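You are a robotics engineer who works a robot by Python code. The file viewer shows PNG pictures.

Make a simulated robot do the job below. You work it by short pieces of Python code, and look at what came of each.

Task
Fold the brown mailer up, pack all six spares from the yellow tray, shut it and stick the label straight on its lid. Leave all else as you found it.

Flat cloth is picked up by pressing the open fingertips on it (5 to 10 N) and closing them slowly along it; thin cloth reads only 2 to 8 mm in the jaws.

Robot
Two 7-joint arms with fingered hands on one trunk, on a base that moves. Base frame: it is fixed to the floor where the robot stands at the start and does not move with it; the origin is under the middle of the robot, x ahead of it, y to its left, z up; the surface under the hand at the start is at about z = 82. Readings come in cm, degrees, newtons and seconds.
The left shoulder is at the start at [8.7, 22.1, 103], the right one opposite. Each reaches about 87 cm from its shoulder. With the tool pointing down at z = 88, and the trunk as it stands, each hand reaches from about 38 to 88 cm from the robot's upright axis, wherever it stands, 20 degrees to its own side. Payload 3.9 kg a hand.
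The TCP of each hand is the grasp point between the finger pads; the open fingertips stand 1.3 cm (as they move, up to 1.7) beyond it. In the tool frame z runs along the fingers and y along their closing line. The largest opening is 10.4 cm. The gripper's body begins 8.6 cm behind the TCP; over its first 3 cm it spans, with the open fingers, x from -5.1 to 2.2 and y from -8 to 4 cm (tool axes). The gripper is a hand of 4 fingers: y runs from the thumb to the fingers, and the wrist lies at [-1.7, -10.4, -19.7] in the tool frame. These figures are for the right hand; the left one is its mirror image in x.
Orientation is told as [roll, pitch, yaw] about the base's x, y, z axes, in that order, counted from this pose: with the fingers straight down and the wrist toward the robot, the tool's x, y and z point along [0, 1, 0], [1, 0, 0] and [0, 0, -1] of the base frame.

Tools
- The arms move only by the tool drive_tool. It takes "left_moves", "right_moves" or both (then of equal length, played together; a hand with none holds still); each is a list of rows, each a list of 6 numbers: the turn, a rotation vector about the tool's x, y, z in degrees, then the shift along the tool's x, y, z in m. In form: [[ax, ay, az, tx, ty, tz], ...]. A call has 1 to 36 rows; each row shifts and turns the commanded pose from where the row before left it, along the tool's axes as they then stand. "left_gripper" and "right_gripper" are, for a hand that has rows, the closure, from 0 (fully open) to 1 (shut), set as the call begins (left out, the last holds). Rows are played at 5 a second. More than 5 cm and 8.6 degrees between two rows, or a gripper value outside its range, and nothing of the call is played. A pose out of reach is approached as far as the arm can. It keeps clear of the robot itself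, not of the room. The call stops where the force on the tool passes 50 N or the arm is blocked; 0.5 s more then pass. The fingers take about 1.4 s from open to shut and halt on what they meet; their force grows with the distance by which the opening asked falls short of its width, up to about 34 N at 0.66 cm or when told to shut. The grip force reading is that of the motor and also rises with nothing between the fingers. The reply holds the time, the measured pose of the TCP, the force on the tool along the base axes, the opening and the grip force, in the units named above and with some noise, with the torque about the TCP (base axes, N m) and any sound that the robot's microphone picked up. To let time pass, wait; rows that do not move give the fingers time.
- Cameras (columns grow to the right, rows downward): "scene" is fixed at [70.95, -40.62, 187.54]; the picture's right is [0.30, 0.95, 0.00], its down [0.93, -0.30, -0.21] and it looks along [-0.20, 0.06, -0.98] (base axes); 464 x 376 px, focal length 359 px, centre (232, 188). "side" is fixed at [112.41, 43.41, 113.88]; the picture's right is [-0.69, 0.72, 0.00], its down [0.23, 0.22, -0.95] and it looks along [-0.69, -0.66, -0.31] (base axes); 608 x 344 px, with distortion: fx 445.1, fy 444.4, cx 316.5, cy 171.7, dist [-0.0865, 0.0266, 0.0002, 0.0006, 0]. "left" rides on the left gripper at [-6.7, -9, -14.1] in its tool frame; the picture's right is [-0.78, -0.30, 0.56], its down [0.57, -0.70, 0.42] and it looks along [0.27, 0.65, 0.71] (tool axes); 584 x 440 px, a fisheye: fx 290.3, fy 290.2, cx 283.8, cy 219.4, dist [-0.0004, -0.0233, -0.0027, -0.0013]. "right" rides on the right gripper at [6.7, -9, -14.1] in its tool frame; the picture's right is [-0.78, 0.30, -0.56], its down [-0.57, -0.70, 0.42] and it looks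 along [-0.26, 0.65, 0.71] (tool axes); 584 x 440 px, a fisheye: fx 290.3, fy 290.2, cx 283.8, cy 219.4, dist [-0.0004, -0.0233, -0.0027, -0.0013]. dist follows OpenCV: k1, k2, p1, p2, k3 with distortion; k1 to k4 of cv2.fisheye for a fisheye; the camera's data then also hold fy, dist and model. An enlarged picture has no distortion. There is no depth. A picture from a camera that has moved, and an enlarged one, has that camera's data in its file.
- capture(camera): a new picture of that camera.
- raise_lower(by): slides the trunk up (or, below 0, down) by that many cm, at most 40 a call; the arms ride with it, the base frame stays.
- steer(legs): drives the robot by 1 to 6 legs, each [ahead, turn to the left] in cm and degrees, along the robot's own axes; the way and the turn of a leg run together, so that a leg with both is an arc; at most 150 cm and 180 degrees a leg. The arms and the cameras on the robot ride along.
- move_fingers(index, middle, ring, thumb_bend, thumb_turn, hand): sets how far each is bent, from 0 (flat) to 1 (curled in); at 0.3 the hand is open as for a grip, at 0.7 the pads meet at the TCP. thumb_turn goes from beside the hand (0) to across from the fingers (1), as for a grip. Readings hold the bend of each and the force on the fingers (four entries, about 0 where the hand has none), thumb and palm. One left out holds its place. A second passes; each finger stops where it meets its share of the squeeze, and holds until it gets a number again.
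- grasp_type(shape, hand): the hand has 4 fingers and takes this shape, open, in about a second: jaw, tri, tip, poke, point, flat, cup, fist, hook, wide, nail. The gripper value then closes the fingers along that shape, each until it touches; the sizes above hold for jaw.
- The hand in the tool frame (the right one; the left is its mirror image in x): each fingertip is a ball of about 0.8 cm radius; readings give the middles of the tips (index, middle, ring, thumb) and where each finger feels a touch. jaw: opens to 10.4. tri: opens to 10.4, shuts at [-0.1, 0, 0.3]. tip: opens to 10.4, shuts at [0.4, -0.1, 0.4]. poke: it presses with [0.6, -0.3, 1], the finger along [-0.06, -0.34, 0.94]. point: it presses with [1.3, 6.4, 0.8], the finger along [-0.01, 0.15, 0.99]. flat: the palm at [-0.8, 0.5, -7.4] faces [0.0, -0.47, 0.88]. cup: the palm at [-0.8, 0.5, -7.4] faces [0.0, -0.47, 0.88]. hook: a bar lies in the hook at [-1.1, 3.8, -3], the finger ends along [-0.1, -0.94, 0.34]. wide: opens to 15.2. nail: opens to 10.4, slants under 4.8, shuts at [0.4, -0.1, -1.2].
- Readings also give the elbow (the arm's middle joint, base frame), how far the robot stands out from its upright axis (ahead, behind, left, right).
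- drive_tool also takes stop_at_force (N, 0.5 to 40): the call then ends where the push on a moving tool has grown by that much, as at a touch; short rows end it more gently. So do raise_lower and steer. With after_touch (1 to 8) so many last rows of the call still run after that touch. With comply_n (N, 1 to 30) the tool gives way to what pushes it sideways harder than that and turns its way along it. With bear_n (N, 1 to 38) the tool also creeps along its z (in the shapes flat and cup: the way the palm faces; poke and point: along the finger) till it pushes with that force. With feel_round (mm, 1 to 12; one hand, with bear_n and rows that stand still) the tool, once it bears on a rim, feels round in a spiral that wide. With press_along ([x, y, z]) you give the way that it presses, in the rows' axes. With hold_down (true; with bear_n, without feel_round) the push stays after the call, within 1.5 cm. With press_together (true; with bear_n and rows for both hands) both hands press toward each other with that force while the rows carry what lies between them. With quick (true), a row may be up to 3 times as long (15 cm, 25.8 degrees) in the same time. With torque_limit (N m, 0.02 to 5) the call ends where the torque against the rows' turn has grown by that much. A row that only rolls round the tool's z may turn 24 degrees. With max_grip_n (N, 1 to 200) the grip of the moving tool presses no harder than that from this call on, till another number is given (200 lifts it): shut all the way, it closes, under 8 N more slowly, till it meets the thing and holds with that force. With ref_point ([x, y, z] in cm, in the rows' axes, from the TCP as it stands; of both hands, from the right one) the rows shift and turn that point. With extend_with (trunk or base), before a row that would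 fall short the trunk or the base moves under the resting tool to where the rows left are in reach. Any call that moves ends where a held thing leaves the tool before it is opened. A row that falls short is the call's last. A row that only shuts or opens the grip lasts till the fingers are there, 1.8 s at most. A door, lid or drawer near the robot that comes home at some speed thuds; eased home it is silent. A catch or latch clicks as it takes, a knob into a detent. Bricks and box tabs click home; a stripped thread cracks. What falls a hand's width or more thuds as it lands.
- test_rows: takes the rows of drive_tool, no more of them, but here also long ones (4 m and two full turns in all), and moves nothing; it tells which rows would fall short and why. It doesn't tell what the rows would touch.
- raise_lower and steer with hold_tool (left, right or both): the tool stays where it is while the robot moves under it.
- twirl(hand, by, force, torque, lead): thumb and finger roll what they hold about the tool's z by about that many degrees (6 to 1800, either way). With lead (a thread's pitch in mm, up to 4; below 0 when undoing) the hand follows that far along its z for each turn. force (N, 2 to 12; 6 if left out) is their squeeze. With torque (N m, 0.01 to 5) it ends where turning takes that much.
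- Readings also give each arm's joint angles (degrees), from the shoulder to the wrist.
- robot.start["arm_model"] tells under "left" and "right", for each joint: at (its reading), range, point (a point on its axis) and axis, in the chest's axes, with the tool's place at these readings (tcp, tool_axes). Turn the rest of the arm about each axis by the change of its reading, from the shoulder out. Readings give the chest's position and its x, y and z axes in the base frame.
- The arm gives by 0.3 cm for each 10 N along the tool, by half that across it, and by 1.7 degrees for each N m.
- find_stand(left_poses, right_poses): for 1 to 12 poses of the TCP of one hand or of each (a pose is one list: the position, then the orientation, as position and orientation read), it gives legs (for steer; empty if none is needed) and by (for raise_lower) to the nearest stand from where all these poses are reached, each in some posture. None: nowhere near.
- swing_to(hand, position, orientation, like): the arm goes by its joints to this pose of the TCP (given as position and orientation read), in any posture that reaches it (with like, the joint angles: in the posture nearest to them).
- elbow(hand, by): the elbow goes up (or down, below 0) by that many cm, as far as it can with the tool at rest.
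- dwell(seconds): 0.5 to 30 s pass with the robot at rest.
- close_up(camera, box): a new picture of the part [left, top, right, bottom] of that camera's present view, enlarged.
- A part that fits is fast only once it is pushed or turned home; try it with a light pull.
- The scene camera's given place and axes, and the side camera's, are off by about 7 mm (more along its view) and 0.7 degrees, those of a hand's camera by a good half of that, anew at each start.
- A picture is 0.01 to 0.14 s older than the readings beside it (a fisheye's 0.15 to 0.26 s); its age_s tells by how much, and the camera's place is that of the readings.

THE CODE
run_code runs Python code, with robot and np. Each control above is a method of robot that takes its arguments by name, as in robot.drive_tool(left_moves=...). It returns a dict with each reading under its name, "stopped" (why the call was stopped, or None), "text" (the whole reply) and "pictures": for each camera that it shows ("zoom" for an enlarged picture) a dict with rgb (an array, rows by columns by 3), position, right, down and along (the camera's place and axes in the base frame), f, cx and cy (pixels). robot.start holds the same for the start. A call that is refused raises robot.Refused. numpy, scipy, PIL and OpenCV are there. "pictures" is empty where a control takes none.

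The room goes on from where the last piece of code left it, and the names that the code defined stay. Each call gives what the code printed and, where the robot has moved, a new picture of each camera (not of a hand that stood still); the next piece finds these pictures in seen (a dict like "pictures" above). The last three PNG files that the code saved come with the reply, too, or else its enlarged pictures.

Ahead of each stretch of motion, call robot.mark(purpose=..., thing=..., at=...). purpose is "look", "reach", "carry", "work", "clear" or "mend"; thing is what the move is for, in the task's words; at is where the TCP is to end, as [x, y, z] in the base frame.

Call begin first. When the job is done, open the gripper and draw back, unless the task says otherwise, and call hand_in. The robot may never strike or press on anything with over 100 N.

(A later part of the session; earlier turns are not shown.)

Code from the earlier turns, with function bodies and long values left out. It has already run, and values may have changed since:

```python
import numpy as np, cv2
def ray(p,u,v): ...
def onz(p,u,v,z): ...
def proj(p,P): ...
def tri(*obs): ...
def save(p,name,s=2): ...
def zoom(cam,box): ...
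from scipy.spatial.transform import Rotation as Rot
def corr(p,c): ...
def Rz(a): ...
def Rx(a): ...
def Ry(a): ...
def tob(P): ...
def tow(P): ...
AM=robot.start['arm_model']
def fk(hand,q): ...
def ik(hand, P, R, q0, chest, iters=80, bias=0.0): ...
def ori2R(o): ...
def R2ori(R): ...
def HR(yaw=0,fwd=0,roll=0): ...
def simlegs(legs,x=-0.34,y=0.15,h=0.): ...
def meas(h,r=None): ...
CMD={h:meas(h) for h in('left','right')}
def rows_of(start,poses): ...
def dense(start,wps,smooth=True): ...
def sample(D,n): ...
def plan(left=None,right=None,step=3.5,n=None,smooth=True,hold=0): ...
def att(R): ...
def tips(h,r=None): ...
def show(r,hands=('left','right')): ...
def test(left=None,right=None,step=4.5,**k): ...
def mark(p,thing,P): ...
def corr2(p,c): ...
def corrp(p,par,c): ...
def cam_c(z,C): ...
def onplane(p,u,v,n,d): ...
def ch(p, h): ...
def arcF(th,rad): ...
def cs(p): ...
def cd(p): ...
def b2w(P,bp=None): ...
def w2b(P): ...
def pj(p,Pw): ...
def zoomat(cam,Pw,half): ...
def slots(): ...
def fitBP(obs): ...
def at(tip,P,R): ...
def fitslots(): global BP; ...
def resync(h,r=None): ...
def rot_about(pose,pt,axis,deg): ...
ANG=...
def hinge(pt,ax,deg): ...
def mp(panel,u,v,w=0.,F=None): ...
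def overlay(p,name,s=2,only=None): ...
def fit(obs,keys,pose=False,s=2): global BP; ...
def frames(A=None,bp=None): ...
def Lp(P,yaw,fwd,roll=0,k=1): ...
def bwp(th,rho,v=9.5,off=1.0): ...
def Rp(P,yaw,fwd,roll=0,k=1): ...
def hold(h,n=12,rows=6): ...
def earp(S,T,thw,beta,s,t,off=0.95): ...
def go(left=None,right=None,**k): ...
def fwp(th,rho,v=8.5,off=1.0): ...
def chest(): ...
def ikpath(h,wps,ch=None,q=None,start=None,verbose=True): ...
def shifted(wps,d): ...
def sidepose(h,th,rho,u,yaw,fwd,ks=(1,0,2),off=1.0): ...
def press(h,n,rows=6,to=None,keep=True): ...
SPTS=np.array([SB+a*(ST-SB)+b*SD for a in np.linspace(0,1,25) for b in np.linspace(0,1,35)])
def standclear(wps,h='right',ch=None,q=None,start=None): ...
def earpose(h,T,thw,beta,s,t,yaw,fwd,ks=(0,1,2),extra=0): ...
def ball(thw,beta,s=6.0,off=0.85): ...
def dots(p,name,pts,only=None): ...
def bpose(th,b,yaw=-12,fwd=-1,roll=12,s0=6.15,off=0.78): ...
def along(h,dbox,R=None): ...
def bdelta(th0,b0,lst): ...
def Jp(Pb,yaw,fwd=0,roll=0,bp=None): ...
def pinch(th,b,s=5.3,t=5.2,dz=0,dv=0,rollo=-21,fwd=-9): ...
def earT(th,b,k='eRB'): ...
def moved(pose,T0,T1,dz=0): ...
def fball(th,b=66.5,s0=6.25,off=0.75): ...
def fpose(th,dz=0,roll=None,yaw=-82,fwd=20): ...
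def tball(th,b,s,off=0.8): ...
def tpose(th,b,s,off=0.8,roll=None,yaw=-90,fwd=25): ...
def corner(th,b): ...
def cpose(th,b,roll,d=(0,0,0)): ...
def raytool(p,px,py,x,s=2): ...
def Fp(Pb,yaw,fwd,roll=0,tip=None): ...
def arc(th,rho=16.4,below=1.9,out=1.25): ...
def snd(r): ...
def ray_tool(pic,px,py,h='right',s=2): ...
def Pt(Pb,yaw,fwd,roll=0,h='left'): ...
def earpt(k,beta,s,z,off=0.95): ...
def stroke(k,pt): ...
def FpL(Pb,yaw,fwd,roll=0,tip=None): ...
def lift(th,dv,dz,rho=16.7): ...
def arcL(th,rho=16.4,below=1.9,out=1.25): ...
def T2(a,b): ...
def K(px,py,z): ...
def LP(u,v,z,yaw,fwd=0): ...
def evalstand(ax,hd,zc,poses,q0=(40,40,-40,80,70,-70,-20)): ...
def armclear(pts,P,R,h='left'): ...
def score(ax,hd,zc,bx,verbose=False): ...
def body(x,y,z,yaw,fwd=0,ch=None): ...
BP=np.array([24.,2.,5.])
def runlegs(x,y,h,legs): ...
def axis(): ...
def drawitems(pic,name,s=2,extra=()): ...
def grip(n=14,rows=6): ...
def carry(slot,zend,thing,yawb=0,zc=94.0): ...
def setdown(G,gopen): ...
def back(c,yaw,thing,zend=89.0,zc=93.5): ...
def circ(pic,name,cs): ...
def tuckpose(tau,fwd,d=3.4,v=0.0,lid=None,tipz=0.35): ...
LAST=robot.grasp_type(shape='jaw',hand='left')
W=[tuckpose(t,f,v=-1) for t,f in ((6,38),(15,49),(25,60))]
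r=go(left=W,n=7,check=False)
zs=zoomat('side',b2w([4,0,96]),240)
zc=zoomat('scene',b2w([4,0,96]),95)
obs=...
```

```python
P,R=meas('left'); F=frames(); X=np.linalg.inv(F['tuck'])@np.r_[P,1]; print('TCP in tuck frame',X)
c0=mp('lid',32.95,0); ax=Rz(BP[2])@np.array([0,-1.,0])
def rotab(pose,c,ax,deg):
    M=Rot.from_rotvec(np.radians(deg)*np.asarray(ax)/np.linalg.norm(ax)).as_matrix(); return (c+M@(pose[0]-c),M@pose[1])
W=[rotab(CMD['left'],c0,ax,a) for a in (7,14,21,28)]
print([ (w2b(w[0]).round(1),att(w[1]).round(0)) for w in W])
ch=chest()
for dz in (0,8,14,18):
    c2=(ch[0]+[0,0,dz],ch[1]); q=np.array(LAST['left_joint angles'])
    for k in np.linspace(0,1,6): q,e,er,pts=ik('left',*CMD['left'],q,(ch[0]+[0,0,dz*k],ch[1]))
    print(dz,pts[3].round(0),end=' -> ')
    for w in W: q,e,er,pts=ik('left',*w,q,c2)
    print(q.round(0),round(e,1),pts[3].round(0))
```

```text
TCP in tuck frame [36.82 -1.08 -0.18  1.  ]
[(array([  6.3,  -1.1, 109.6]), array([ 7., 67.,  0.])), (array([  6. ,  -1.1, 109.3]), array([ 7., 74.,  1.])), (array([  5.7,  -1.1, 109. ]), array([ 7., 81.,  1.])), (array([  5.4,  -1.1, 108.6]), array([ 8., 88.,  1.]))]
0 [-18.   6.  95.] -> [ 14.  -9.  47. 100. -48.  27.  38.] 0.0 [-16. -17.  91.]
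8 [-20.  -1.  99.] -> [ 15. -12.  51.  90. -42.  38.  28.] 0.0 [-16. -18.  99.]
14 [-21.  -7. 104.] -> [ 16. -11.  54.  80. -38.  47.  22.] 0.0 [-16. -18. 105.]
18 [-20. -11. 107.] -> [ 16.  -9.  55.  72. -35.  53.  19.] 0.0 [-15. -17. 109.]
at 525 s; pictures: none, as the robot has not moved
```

```python
mark('work','tuck of the mailer lid',W[2][0])
LAST=r=robot.raise_lower(by=10,hold_tool='left'); show(r,['left']); print(r['left_torque']); CMD['right']=meas('right')
r=go(left=W[:2],n=3,check=False); print(r['left_torque'],r['left_fingertips'],snd(r))
zs=zoomat('side',b2w([4,0,96]),240); ANG['tuck']=44; overlay(zs,'a.png',only=['lid','tuck','dL','dR','bw','fw','oL'])
```

```text
t 527.4 stopped None {}
left [ 34.43   1.17 109.9 ] [ 7.3 59.3  0.1] cmd-meas [-0.04  0.09 -0.01] F [-1.3  1.6 -0.6] open 0.31 ff [8.1, 3.9, 4.5, 0.0, 18.9, 0.0] elb [-21.  -2. 101.] q [ -7.  18.  20. 104. -41. -13.  58.]
  > left_touch: [[-1.07, 1.58, -3.1], [1.11, -0.07, -0.06], [3.03, -0.08, -0.22], [-0.08, -0.71, 0.57]]
[0.15, 0.29, -0.05]
t 528.5 stopped None {}
left [ 33.68   1.12 109.51] [ 6.9 73.4  1.1] cmd-meas [-0.02  0.01 -0.18] F [-0.9  0.1 -0.4] open 0.29 ff [8.2, 4.2, 4.3, 0.0, 18.9, 0.0] elb [-19. -14.  99.] q [  5.  -6.  38.  98. -44.  15.  39.]
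  > left_touch: [[-1.06, 1.6, -3.13], [1.03, -0.21, -0.1], [2.97, -0.15, -0.29], [-0.02, -0.75, 0.51]]
  > left joints allow a turn about the tool's z of: [260.0, -10.0]
[]
[0.13, 0.35, -0.04] [[-0.8, 0.56, 0.28], [1.08, 0.35, 0.23], [3.08, 0.28, -0.03], [-0.07, -1.12, 0.27]] None
at 529 s; pictures: scene, right, left, side, a.png
```

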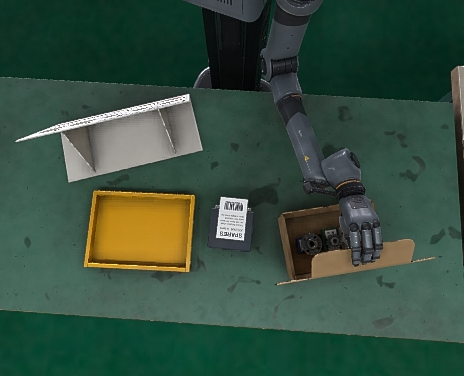

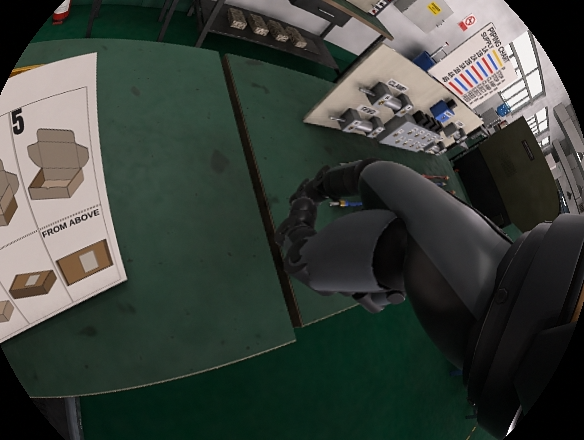

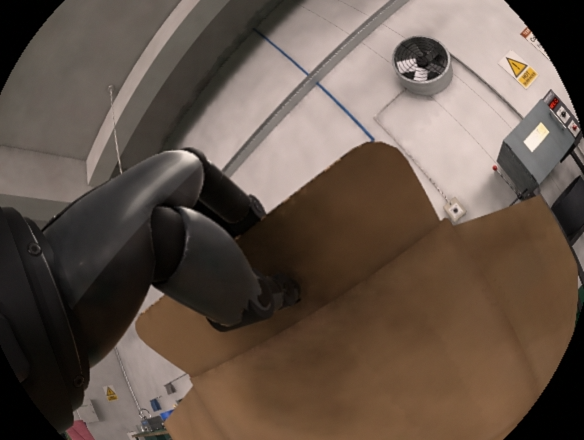

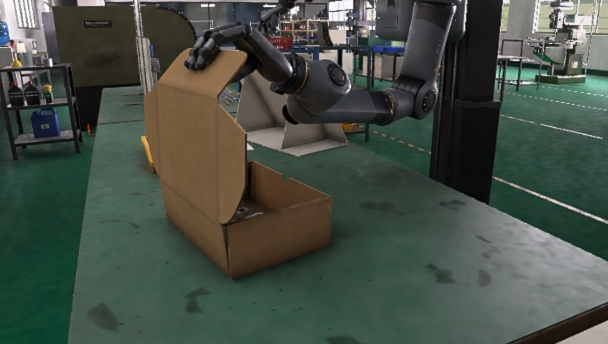

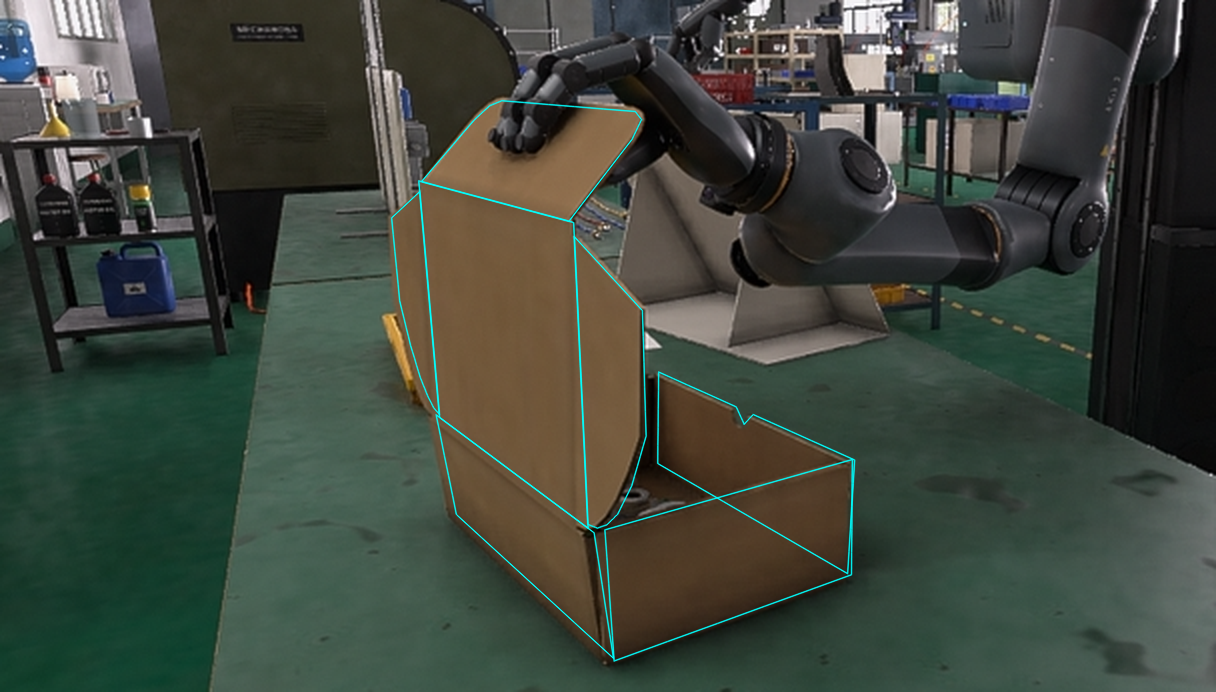

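```python
zc=zoomat('scene',b2w([4,0,96]),95); overlay(zc,'b.png',only=['lid','tuck','dL','dR','bw','fw','rL','rR'])
```

```text
at 529 s; pictures: b.png
```

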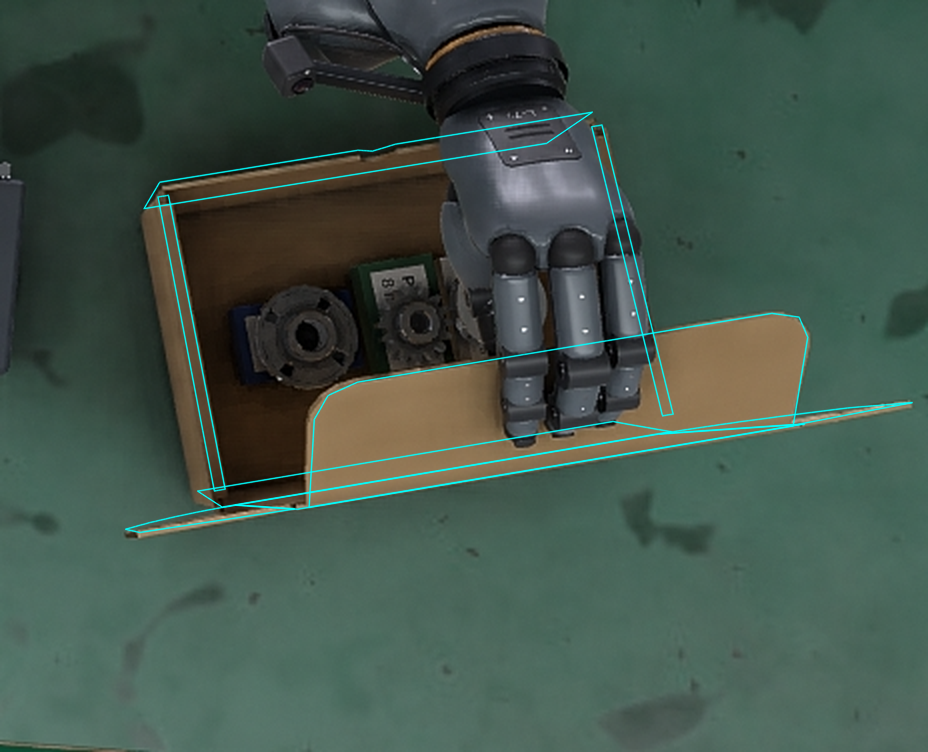

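```python
BP=BP+np.array([0.35,0.05,0]); ANG['lid']=7.2; ANG['tuck']=43
P,R=meas('left'); tp=np.array([0,-0.35,0.3]); X0=P+R@tp; print(np.linalg.inv(frames()['tuck'])@np.r_[X0,1], w2b(c0), w2b(mp('lid',32.95,0)))
def tk(tau,fwd):
    X=rotab((X0,np.eye(3)),c0,ax,tau-43)[0]; Rn=rotab((P,R),c0,ax,fwd-73.4)[1]; return (X-Rn@tp,Rn)
W=[tk(53,83),tk(63,88),tk(73,90),tk(82,90)]
print([w2b(w[0]).round(1) for w in W]); q,e=ikpath('left',W+[tk(103,90)]); 
for w in W+[tk(103,90)]:
    q,e,er,pts=ik('left',*w,q,chest()); print(pts[3].round(0),w2b(pts[5]).round(1))
mark('work','tuck of the mailer lid',tk(103,90)[0])
r=go(left=W,n=7); print(r['left_torque'],r['left_fingertips'],snd(r))
zs=zoomat('side',b2w([4,0,96]),240); ANG['tuck']=82; overlay(zs,'a.png',only=['lid','tuck','dL','dR','bw','fw','oL'])
```

```text
[36.46 -1.14 -0.09  1.  ] [  8.27   0.01 106.59] [  8.28  -0.   106.58]
[array([  5.2,  -1.1, 109. ]), array([  4.8,  -1.1, 108.5]), array([  4.6,  -1.1, 107.9]), array([  4.5,  -1.1, 107.3])]
   [ 13. -10.  50.  83. -34.  46.  21.] 0.0 [-16. -17. 100.]
[-18. -17. 100.] [-15.5   1.7 101.1]
[-17. -17. 100.] [-15.1   1.7  98.8]
[-17. -17. 100.] [-14.9   1.7  97.5]
[-17. -17. 100.] [-15.    1.7  97. ]
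[-16. -17. 100.] [-15.    1.7  95.7]
t 530.4 stopped None {}
left [ 32.38   0.89 107.97] [ 7.2 90.1  2.4] cmd-meas [ 0.18  0.04 -0.63] F [-1.6  0.   5.8] open 0.2 ff [6.6, 6.6, 6.1, 0.0, 14.5, 0.0] elb [-19. -14.  99.] q [  7.  -6.  40.  88. -22.  39.  14.]
  > left_touch: [[-0.72, 0.0, 0.11], [1.13, -0.02, -0.01], [3.07, 0.06, -0.19], [-0.07, -0.55, 0.39]]
  > left joints allow a turn about the tool's z of: [220.0, -10.0]
[]
[0.2, 0.04, -0.08] [[-0.8, 0.56, 0.28], [1.1, 0.38, 0.29], [3.03, 0.36, 0.02], [-0.09, -0.98, 0.18]] None
at 531 s; pictures: scene, left, side, a.png
```

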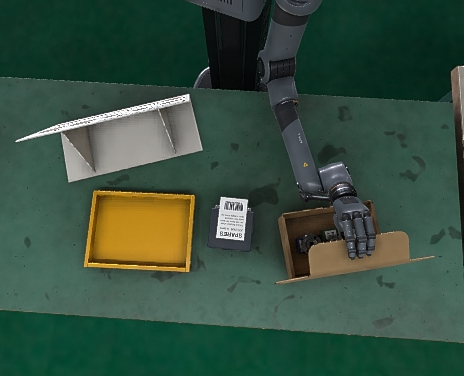

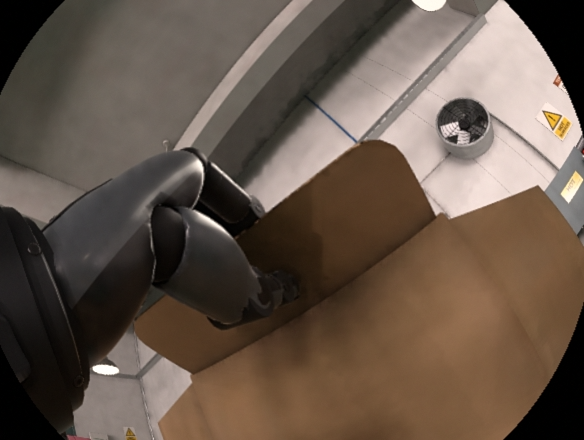

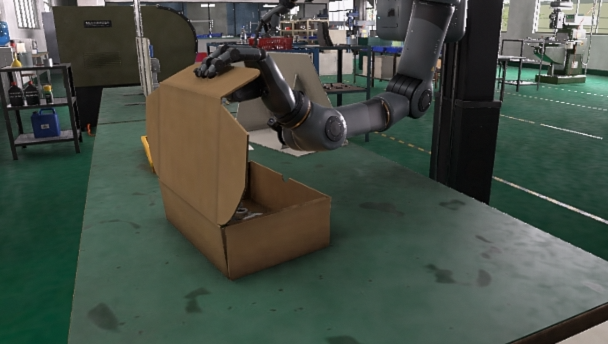

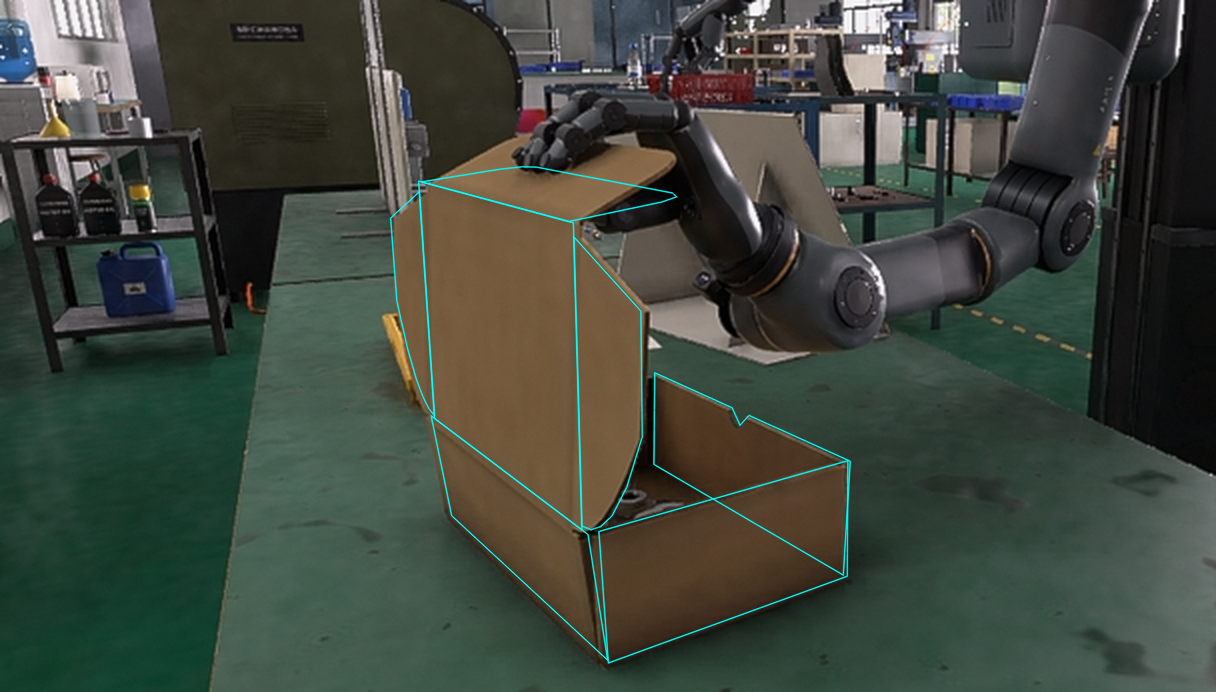

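```python
print(w2b(meas('left')[0]),w2b(CMD['left'][0]))
r=go(left=[tk(95,90),tk(108,90)],n=4,check=False); print(w2b(meas('left')[0]),r['left_torque'],r['left_fingertips'],snd(r))
zs=zoomat('side',b2w([4,0,96]),240); ANG['tuck']=98; overlay(zs,'a.png',only=['lid','tuck','dL','dR','bw','fw','oL'])
```

```text
[  4.32  -1.15 107.97] [  4.5   -1.14 107.34]
t 531.7 stopped None {}
left [ 32.6    0.86 106.73] [ 7.5 91.   2.3] cmd-meas [ 0.13  0.1  -0.95] F [-1.6  0.6  8. ] open 0.17 ff [6.5, 8.7, 5.6, 0.0, 13.3, 0.1] elb [-19. -12.  99.] q [  4.  -3.  35.  86. -13.  41.   8.]
  > left_touch: [[-0.67, -0.05, 0.24], [1.08, -0.12, 0.15], [3.01, -0.19, -0.15], [-0.09, -0.43, 0.22]]
  > left joints allow a turn about the tool's z of: [130.0, -20.0]
[]
[  4.53  -1.22 106.73] [0.23, -0.08, 0.02] [[-0.8, 0.56, 0.28], [1.13, 0.4, 0.18], [2.96, 0.27, -0.08], [-0.14, -0.91, 0.17]] None
at 532 s; pictures: scene, left, side, a.png
```

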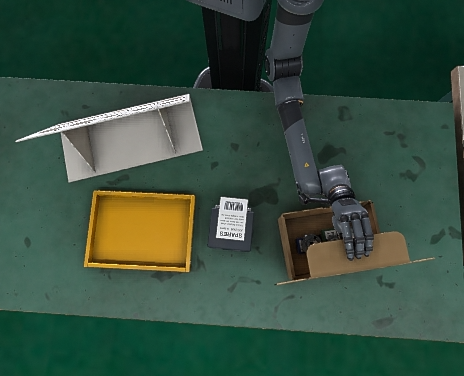

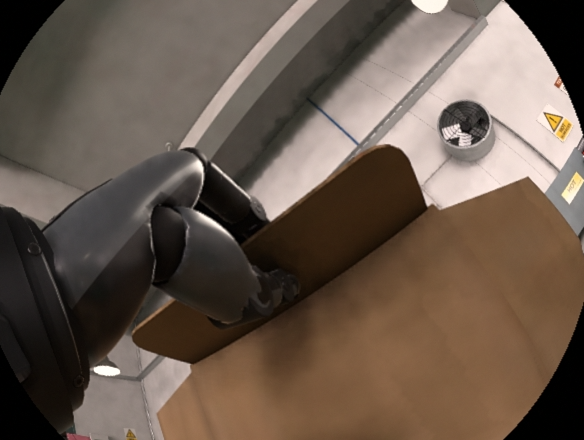

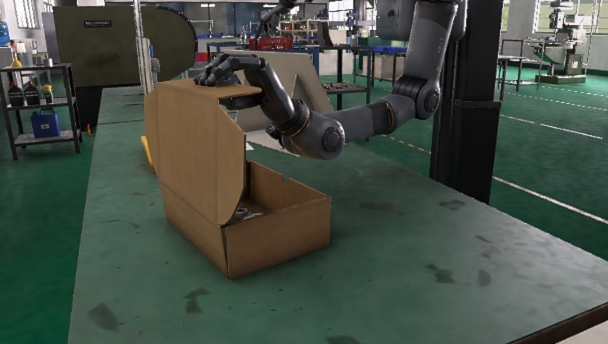

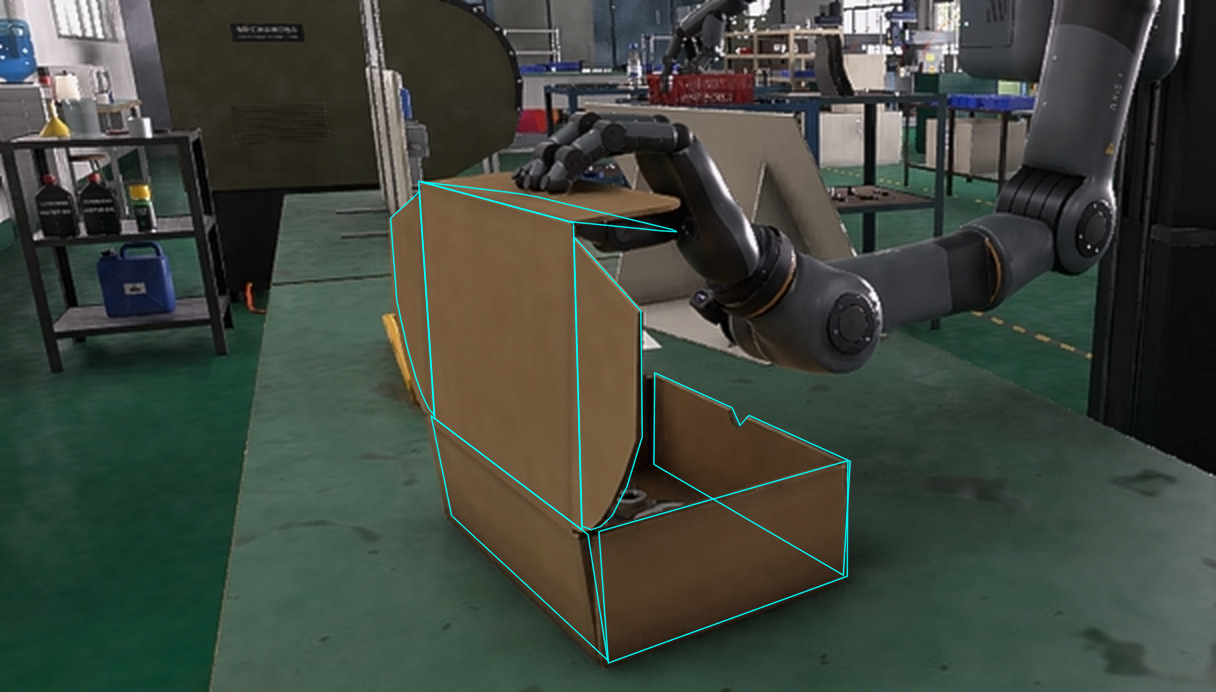

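```python
P1,R1=CMD['left']
r=go(left=[(P1+Rz(BP[2])@np.array([0.15,0,-0.95]),R1)],n=2,check=False); print(w2b(meas('left')[0]),r['left_torque'])
zs=zoomat('side',b2w([4,0,96]),240); ANG['tuck']=100; overlay(zs,'a.png',only=['lid','tuck','dL','dR','bw','fw','oL'])
```

```text
t 532.4 stopped None {}
left [ 32.5    0.87 105.96] [ 7.5 91.1  2.3] cmd-meas [ 0.38  0.12 -1.13] F [-2.  -1.3  9.5] open 0.0 ff [8.4, 11.5, 4.0, 0.0, 14.7, 0.0] elb [-19. -11.  99.] q [ 3. -1. 33. 85. -9. 42.  5.]
  > left_touch: [[-0.65, 0.0, 0.48], [1.0, 0.03, 0.49], [3.01, -0.21, 0.01], [0.02, -0.38, 0.1]]
  > left joints allow a turn about the tool's z of: [130.0, -20.0]
[  4.44  -1.19 105.96] [0.14, -0.18, 0.0]
at 532 s; pictures: scene, left, side, a.png
```

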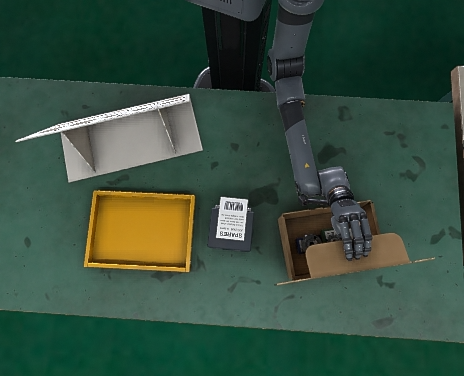

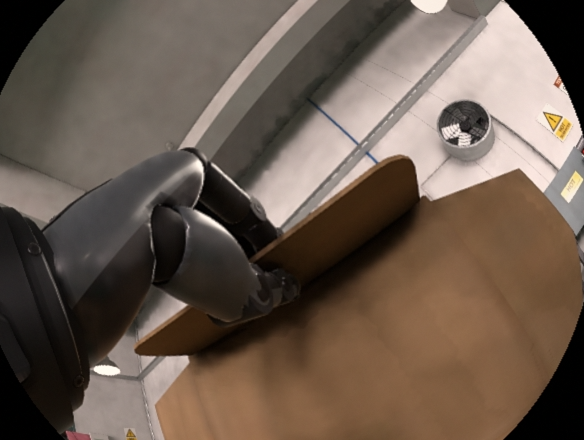

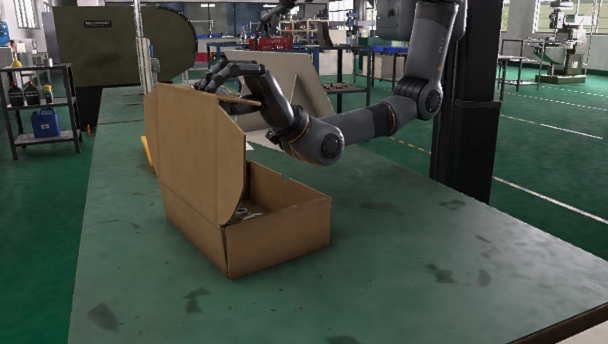

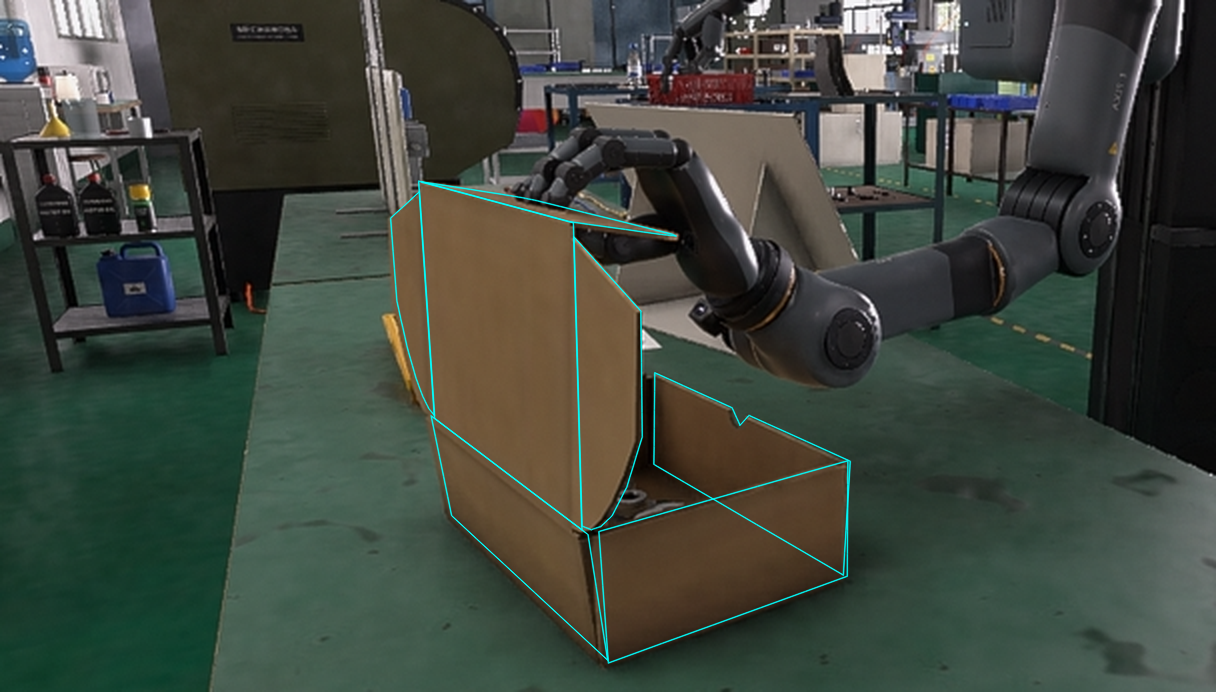

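```python
P1,R1=meas('left'); B=Rz(BP[2])
mark('clear','tuck of the mailer lid',P1+B@np.array([-9,0,3]))
r=go(left=[(CMD['left'][0]+[0,0,0.6],R1)],n=3,lg=0.85,check=False); print(w2b(meas('left')[0]),r['left_torque'],r['left_mean force'] if 'left_mean force' in r else '',w2b(tips('left')[1]))
zs=zoomat('side',b2w([4,0,96]),240); ANG['tuck']=88; overlay(zs,'a.png',only=['lid','tuck','dL','dR','bw','fw','oL'])
r=go(left=[(P1+B@np.array([-0.3,0,1.3]),R1)],n=4,lg=0.0,check=False); print(tips('left'))
zs=zoomat('side',b2w([4,0,96]),240); ANG['tuck']=50; overlay(zs,'b.png',only=['lid','tuck','dL','dR','bw','fw','oL'])
```

```text
t 533.4 stopped None {}
left [ 32.75   0.92 105.98] [ 7.5 91.8  2.7] cmd-meas [ 0.13  0.07 -0.55] F [-0.3 -0.4  2.9] open 1.63 ff [1.0, 0.7, 1.2, 0.1, 0.0, 0.1] elb [-19. -11.  99.] q [ 3. -1. 33. 84. -9. 43.  4.]
  > left_touch: [[-0.8, 0.91, 0.37], [1.08, 0.87, 0.16], [2.96, 0.8, -0.05], -]
  > left joints allow a turn about the tool's z of: [130.0, -30.0]
[  4.69  -1.18 105.98] [0.03, -0.02, 0.04]  [  4.98  -0.13 107.49]
t 535.8 stopped None {}
left [ 32.21   0.9  107.21] [ 7.3 91.4  2.7] cmd-meas [-0.01 -0.08  0.05] F [-0.6 -0.3  0.6] open 10.07 ff [0.0, 0.0, 0.0, 0.0, 0.0, 0.0] elb [-20. -11.  99.] q [ 1. -0. 30. 89. -6. 39.  3.]
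  > left joints allow a turn about the tool's z of: [140.0, -30.0]
[[ 32.61  -0.62 113.13]
 [ 32.29   1.79 113.09]
 [ 31.76   4.1  113.27]
 [ 32.49   1.19 101.2 ]]
at 536 s; pictures: scene, left, side, a.png, b.png
```

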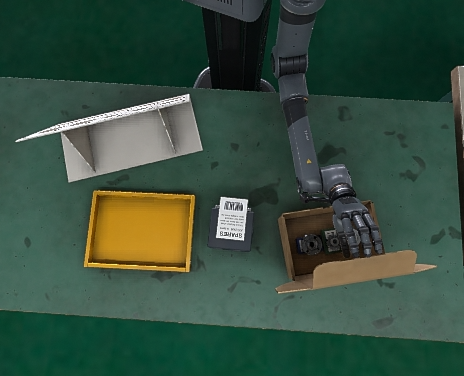

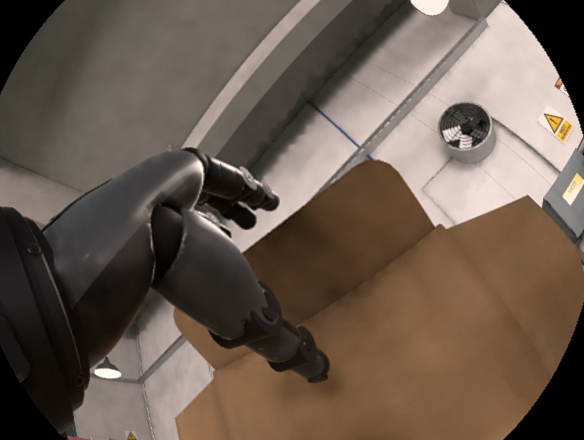

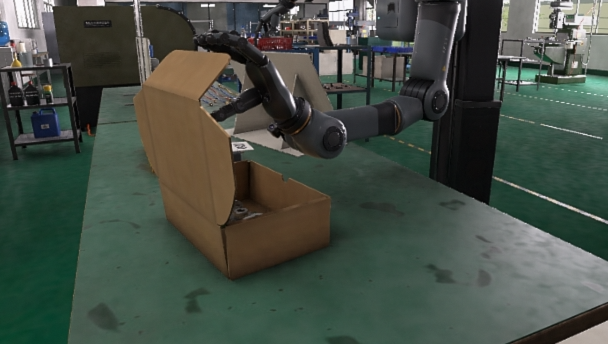

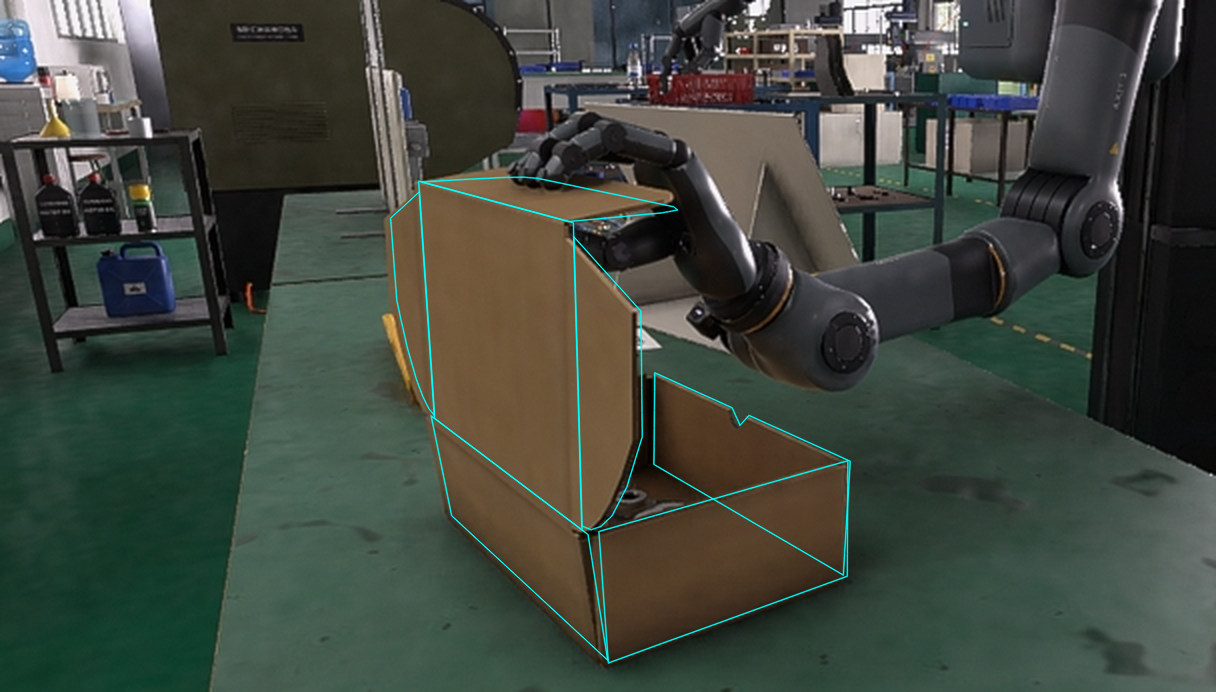

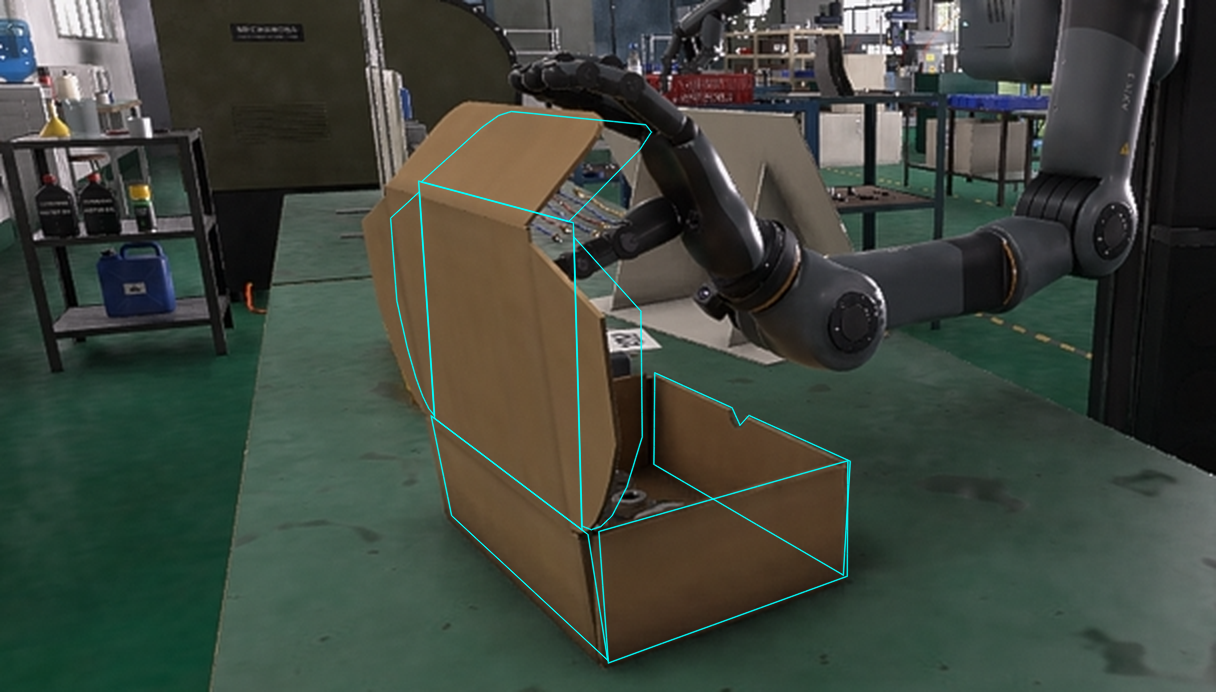

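```python
ANG.update(lid=0.0,tuck=52.0)
def flap(h,phi,gam,th=0.0,beta=35,s=12.3,w=3.3,back=0.0,A0=None):
    sg=1 if h=='left' else -1; k='dL' if h=='left' else 'dR'
    F=frames(dict(A0 or ANG,lid=th,dL=phi,dR=phi)); T=F[k]
    es=T[:3,0]; ew=sg*T[:3,1]; m=-T[:3,2]
    b=np.radians(beta); g=np.radians(gam)
    z0=-(np.cos(b)*es+np.sin(b)*ew); z=z0*np.cos(g)-m*np.sin(g); y=m*np.cos(g)+z0*np.sin(g); R=np.c_[np.cross(y,z),y,z]
    X=mp(k,16.42+s,sg*(11.84+w),0,F)-z0*back
    return (X-R@np.array([0,-0.3,0.25]),R)
SCH=[(0,-28),(10,-28),(20,-28),(30,-26),(40,-18),(50,-10),(65,3),(80,15),(90,22),(98,27)]
def seqA(h): return [flap(h,0,-28,back=7),flap(h,0,-28,back=3)]+[flap(h,a,g) for a,g in SCH]+[flap(h,98,27,th=t) for t in (10,20,30,40,50)]+[flap(h,98,27,th=50,back=6)]
for P,R in seqA('left'): print(w2b(P).round(1),np.round(att(R)),'wrist',w2b(P+R@[1.7,-10.4,-19.7]).round(1),'cam',w2b(P+R@[-6.7,-9,-14]).round(1))
def clr(h,P,R,pts):
    sg=1 if h=='right' else -1
    sp=[(pts[3]+(pts[5]-pts[3])*a,5.5) for a in np.linspace(0,1,8)]+[(pts[1]+(pts[3]-pts[1])*a,6.5) for a in(.5,.75,1)]+[(P+R@(np.array(c)*[sg,1,1]),r_) for c,r_ in(((-1.7,-7,-15),4.5),((-1.5,-2,-10),4.5),((-1.5,3,-6),4.2),((6.7,-9,-14),3))]
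    return min(np.linalg.norm(SPTS-c,axis=1).min()-r_ for c,r_ in sp)
def evalseq(h,seq,ch,q0,v=False):
    q=np.array(q0,float); out=[]
    for P,R in seq:
        q,e,er,pts=ik(h,P,R,q,ch,iters=200); out.append((e,er,clr(h,P,R,pts),pts[3][2]))
        if v: print(q.round(0),round(e,1),round(er),'elb',pts[3].round(0),'clr',round(out[-1][2],1))
    o=np.array(out); return o[:,0].max().round(1),o[:,1].max().round(0),o[:,2].min().round(1),o[:,3].min().round(0)
print(LAST['right_joint angles'],LAST['left_joint angles'],chest())
print(AM['right']['range'])
```

```text
[ 10.6  19.4 108.3] [ 13.  23. -35.] wrist [ -7.   27.9 119. ] cam [ -3.   18.5 119.9]
[ 10.4  17.1 105.1] [ 13.  23. -35.] wrist [ -7.3  25.6 115.7] cam [ -3.3  16.2 116.7]
[ 10.2  15.3 102.6] [ 13.  23. -35.] wrist [ -7.5  23.9 113.3] cam [ -3.5  14.5 114.2]
[  9.6  15.3 102.7] [ 23.  23. -34.] wrist [ -9.3  20.6 113.4] cam [ -3.7  12.  114.2]
[  9.   15.2 102.7] [ 32.  23. -33.] wrist [-10.5  16.9 113.5] cam [ -3.5   9.4 114.2]
[  8.4  15.  102.7] [ 42.  21. -33.] wrist [-10.8  13.7 114. ] cam [ -2.7   7.4 114.6]
[  8.   14.6 102.8] [ 52.  14. -32.] wrist [ -9.9  12.3 115.9] cam [ -1.3   6.8 116. ]
[  7.6  14.3 102.8] [ 62.   7. -32.] wrist [ -8.9  11.2 117.5] cam [  0.2   6.6 117.2]
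[  7.1  13.6 102.8] [ 76.  -5. -31.] wrist [ -7.4  10.6 119.5] cam [  2.3   7.3 118.8]
[  6.8  12.8 102.7] [ 90. -16. -31.] wrist [ -6.4  10.3 120.6] cam [  3.6   8.4 119.8]
[  6.7  12.2 102.7] [100. -22. -31.] wrist [ -6.1   9.9 120.9] cam [  4.1   9.1 120.2]
[  6.7  11.8 102.7] [107. -26. -31.] wrist [ -5.9   9.5 121. ] cam [  4.3   9.5 120.3]
[  4.5  11.8 102. ] [108. -28. -41.] wrist [-11.1   9.5 117.9] cam [ -0.9   9.5 119. ]
[  2.5  11.8 101.1] [110. -30. -50.] wrist [-15.6   9.5 113.9] cam [ -5.8   9.5 116.8]
[ 0.7 11.8 99.8] [113. -34. -60.] wrist [-19.4   9.5 109.3] cam [-10.2   9.5 113.9]
[-0.9 11.8 98.2] [119. -41. -70.] wrist [-22.3   9.5 104.1] cam [-14.    9.5 110.1]
[-2.1 11.8 96.3] [136. -58. -79.] wrist [-24.2   9.5  98.4] cam [-17.2   9.5 105.8]
[-8.  11.3 97.3] [136. -58. -79.] wrist [-30.1   9.   99.4] cam [-23.1   9.1 106.8]
[83.9, 133.1, -101.2, 138.8, 65.9, -49.2, 59.1] [0.8, -0.3, 30.4, 88.9, -5.5, 39.1, 2.8] (array([-37.74, -29.27, 128.02]), np.float64(-21.103391832295706))
[[-66.0, 170.0], [-23.0, 147.0], [-147.0, 147.0], [2.0, 144.0], [-164.0, 164.0], [-115.0, 115.0], [-172.0, 172.0]]
at 536 s; pictures: none, as the robot has not moved
```

```python
qL0=np.array([10,60,0,100,30,-60,40.]); 
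def mirq(q):
    # find sign pattern from model
    return q*SG
print(np.round(AM['right']['at']),np.round(AM['left']['at']))
SG=np.sign(np.array(AM['right']['at'])*np.array(AM['left']['at']))
for (bu,bv,hd) in [(-31,-8,9.7),(-31,-4,5),(-31,0,2),(-31,0,9),(-33,-4,5),(-29,-2,5)]:
    for z in (124,130,136,142):
        ch=(np.array([bu,bv,z]),hd)
        print((bu,bv,hd,z),'L',evalseq('left',seqA('left'),ch,qL0),'R',evalseq('right',seqA('right'),ch,qL0*SG))
```

```text
[ 30.  83.   9. 125.  82. -97.  42.] [  54.   53.  -25.  140.   60. -115.   72.]
(-31, -8, 9.7, 124) L (np.float64(0.0), np.float64(0.0), np.float64(37.3), np.float64(95.0)) R (np.float64(0.0), np.float64(0.0), np.float64(-5.0), np.float64(95.0))
(-31, -8, 9.7, 130) L (np.float64(3.4), np.float64(11.0), np.float64(38.3), np.float64(102.0)) R (np.float64(0.8), np.float64(6.0), np.float64(-4.9), np.float64(102.0))
(-31, -8, 9.7, 136) L (np.float64(8.0), np.float64(20.0), np.float64(37.5), np.float64(108.0)) R (np.float64(1.3), np.float64(10.0), np.float64(-1.7), np.float64(108.0))
(-31, -8, 9.7, 142) L (np.float64(2.0), np.float64(16.0), np.float64(38.3), np.float64(114.0)) R (np.float64(11.5), np.float64(27.0), np.float64(2.9), np.float64(114.0))
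(-31, -4, 5, 124) L (np.float64(1.7), np.float64(5.0), np.float64(38.4), np.float64(95.0)) R (np.float64(0.0), np.float64(0.0), np.float64(-5.9), np.float64(95.0))
(-31, -4, 5, 130) L (np.float64(4.4), np.float64(12.0), np.float64(39.1), np.float64(102.0)) R (np.float64(0.6), np.float64(5.0), np.float64(-3.6), np.float64(102.0))
(-31, -4, 5, 136) L (np.float64(4.9), np.float64(18.0), np.float64(39.2), np.float64(108.0)) R (np.float64(5.7), np.float64(16.0), np.float64(-0.2), np.float64(108.0))
(-31, -4, 5, 142) L (np.float64(10.7), np.float64(29.0), np.float64(38.9), np.float64(114.0)) R (np.float64(9.7), np.float64(24.0), np.float64(4.3), np.float64(113.0))
(-31, 0, 2, 124) L (np.float64(1.9), np.float64(5.0), np.float64(38.4), np.float64(95.0)) R (np.float64(0.0), np.float64(0.0), np.float64(-5.5), np.float64(95.0))
(-31, 0, 2, 130) L (np.float64(5.8), np.float64(17.0), np.float64(39.1), np.float64(101.0)) R (np.float64(2.2), np.float64(5.0), np.float64(-2.2), np.float64(102.0))
(-31, 0, 2, 136) L (np.float64(9.2), np.float64(26.0), np.float64(39.8), np.float64(108.0)) R (np.float64(5.0), np.float64(13.0), np.float64(1.5), np.float64(107.0))
(-31, 0, 2, 142) L (np.float64(2.5), np.float64(20.0), np.float64(39.9), np.float64(114.0)) R (np.float64(10.8), np.float64(23.0), np.float64(5.8), np.float64(115.0))
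(-31, 0, 9, 124) L (np.float64(1.5), np.float64(4.0), np.float64(38.2), np.float64(95.0)) R (np.float64(0.0), np.float64(0.0), np.float64(-6.1), np.float64(95.0))
(-31, 0, 9, 130) L (np.float64(4.9), np.float64(15.0), np.float64(39.1), np.float64(101.0)) R (np.float64(0.5), np.float64(3.0), np.float64(-2.7), np.float64(102.0))
(-31, 0, 9, 136) L (np.float64(3.0), np.float64(19.0), np.float64(39.7), np.float64(108.0)) R (np.float64(0.0), np.float64(0.0), np.float64(1.0), np.float64(108.0))
(-31, 0, 9, 142) L (np.float64(5.6), np.float64(26.0), np.float64(39.9), np.float64(114.0)) R (np.float64(2.8), np.float64(13.0), np.float64(5.2), np.float64(114.0))
(-33, -4, 5, 124) L (np.float64(0.1), np.float64(0.0), np.float64(37.3), np.float64(95.0)) R (np.float64(0.0), np.float64(0.0), np.float64(-6.1), np.float64(95.0))
(-33, -4, 5, 130) L (np.float64(4.2), np.float64(10.0), np.float64(38.7), np.float64(101.0)) R (np.float64(0.5), np.float64(4.0), np.float64(-2.9), np.float64(102.0))
(-33, -4, 5, 136) L (np.float64(6.9), np.float64(19.0), np.float64(38.9), np.float64(108.0)) R (np.float64(3.9), np.float64(14.0), np.float64(0.6), np.float64(108.0))
(-33, -4, 5, 142) L (np.float64(10.1), np.float64(27.0), np.float64(38.9), np.float64(114.0)) R (np.float64(9.1), np.float64(23.0), np.float64(5.2), np.float64(113.0))
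(-29, -2, 5, 124) L (np.float64(2.1), np.float64(6.0), np.float64(38.6), np.float64(95.0)) R (np.float64(0.0), np.float64(0.0), np.float64(-5.7), np.float64(95.0))
(-29, -2, 5, 130) L (np.float64(5.6), np.float64(16.0), np.float64(39.1), np.float64(102.0)) R (np.float64(2.4), np.float64(7.0), np.float64(-3.7), np.float64(102.0))
(-29, -2, 5, 136) L (np.float64(1.9), np.float64(15.0), np.float64(39.6), np.float64(107.0)) R (np.float64(1.2), np.float64(11.0), np.float64(-0.2), np.float64(108.0))
(-29, -2, 5, 142) L (np.float64(2.4), np.float64(19.0), np.float64(39.9), np.float64(113.0)) R (np.float64(10.7), np.float64(25.0), np.float64(4.2), np.float64(114.0))
at 536 s; pictures: none, as the robot has not moved
```

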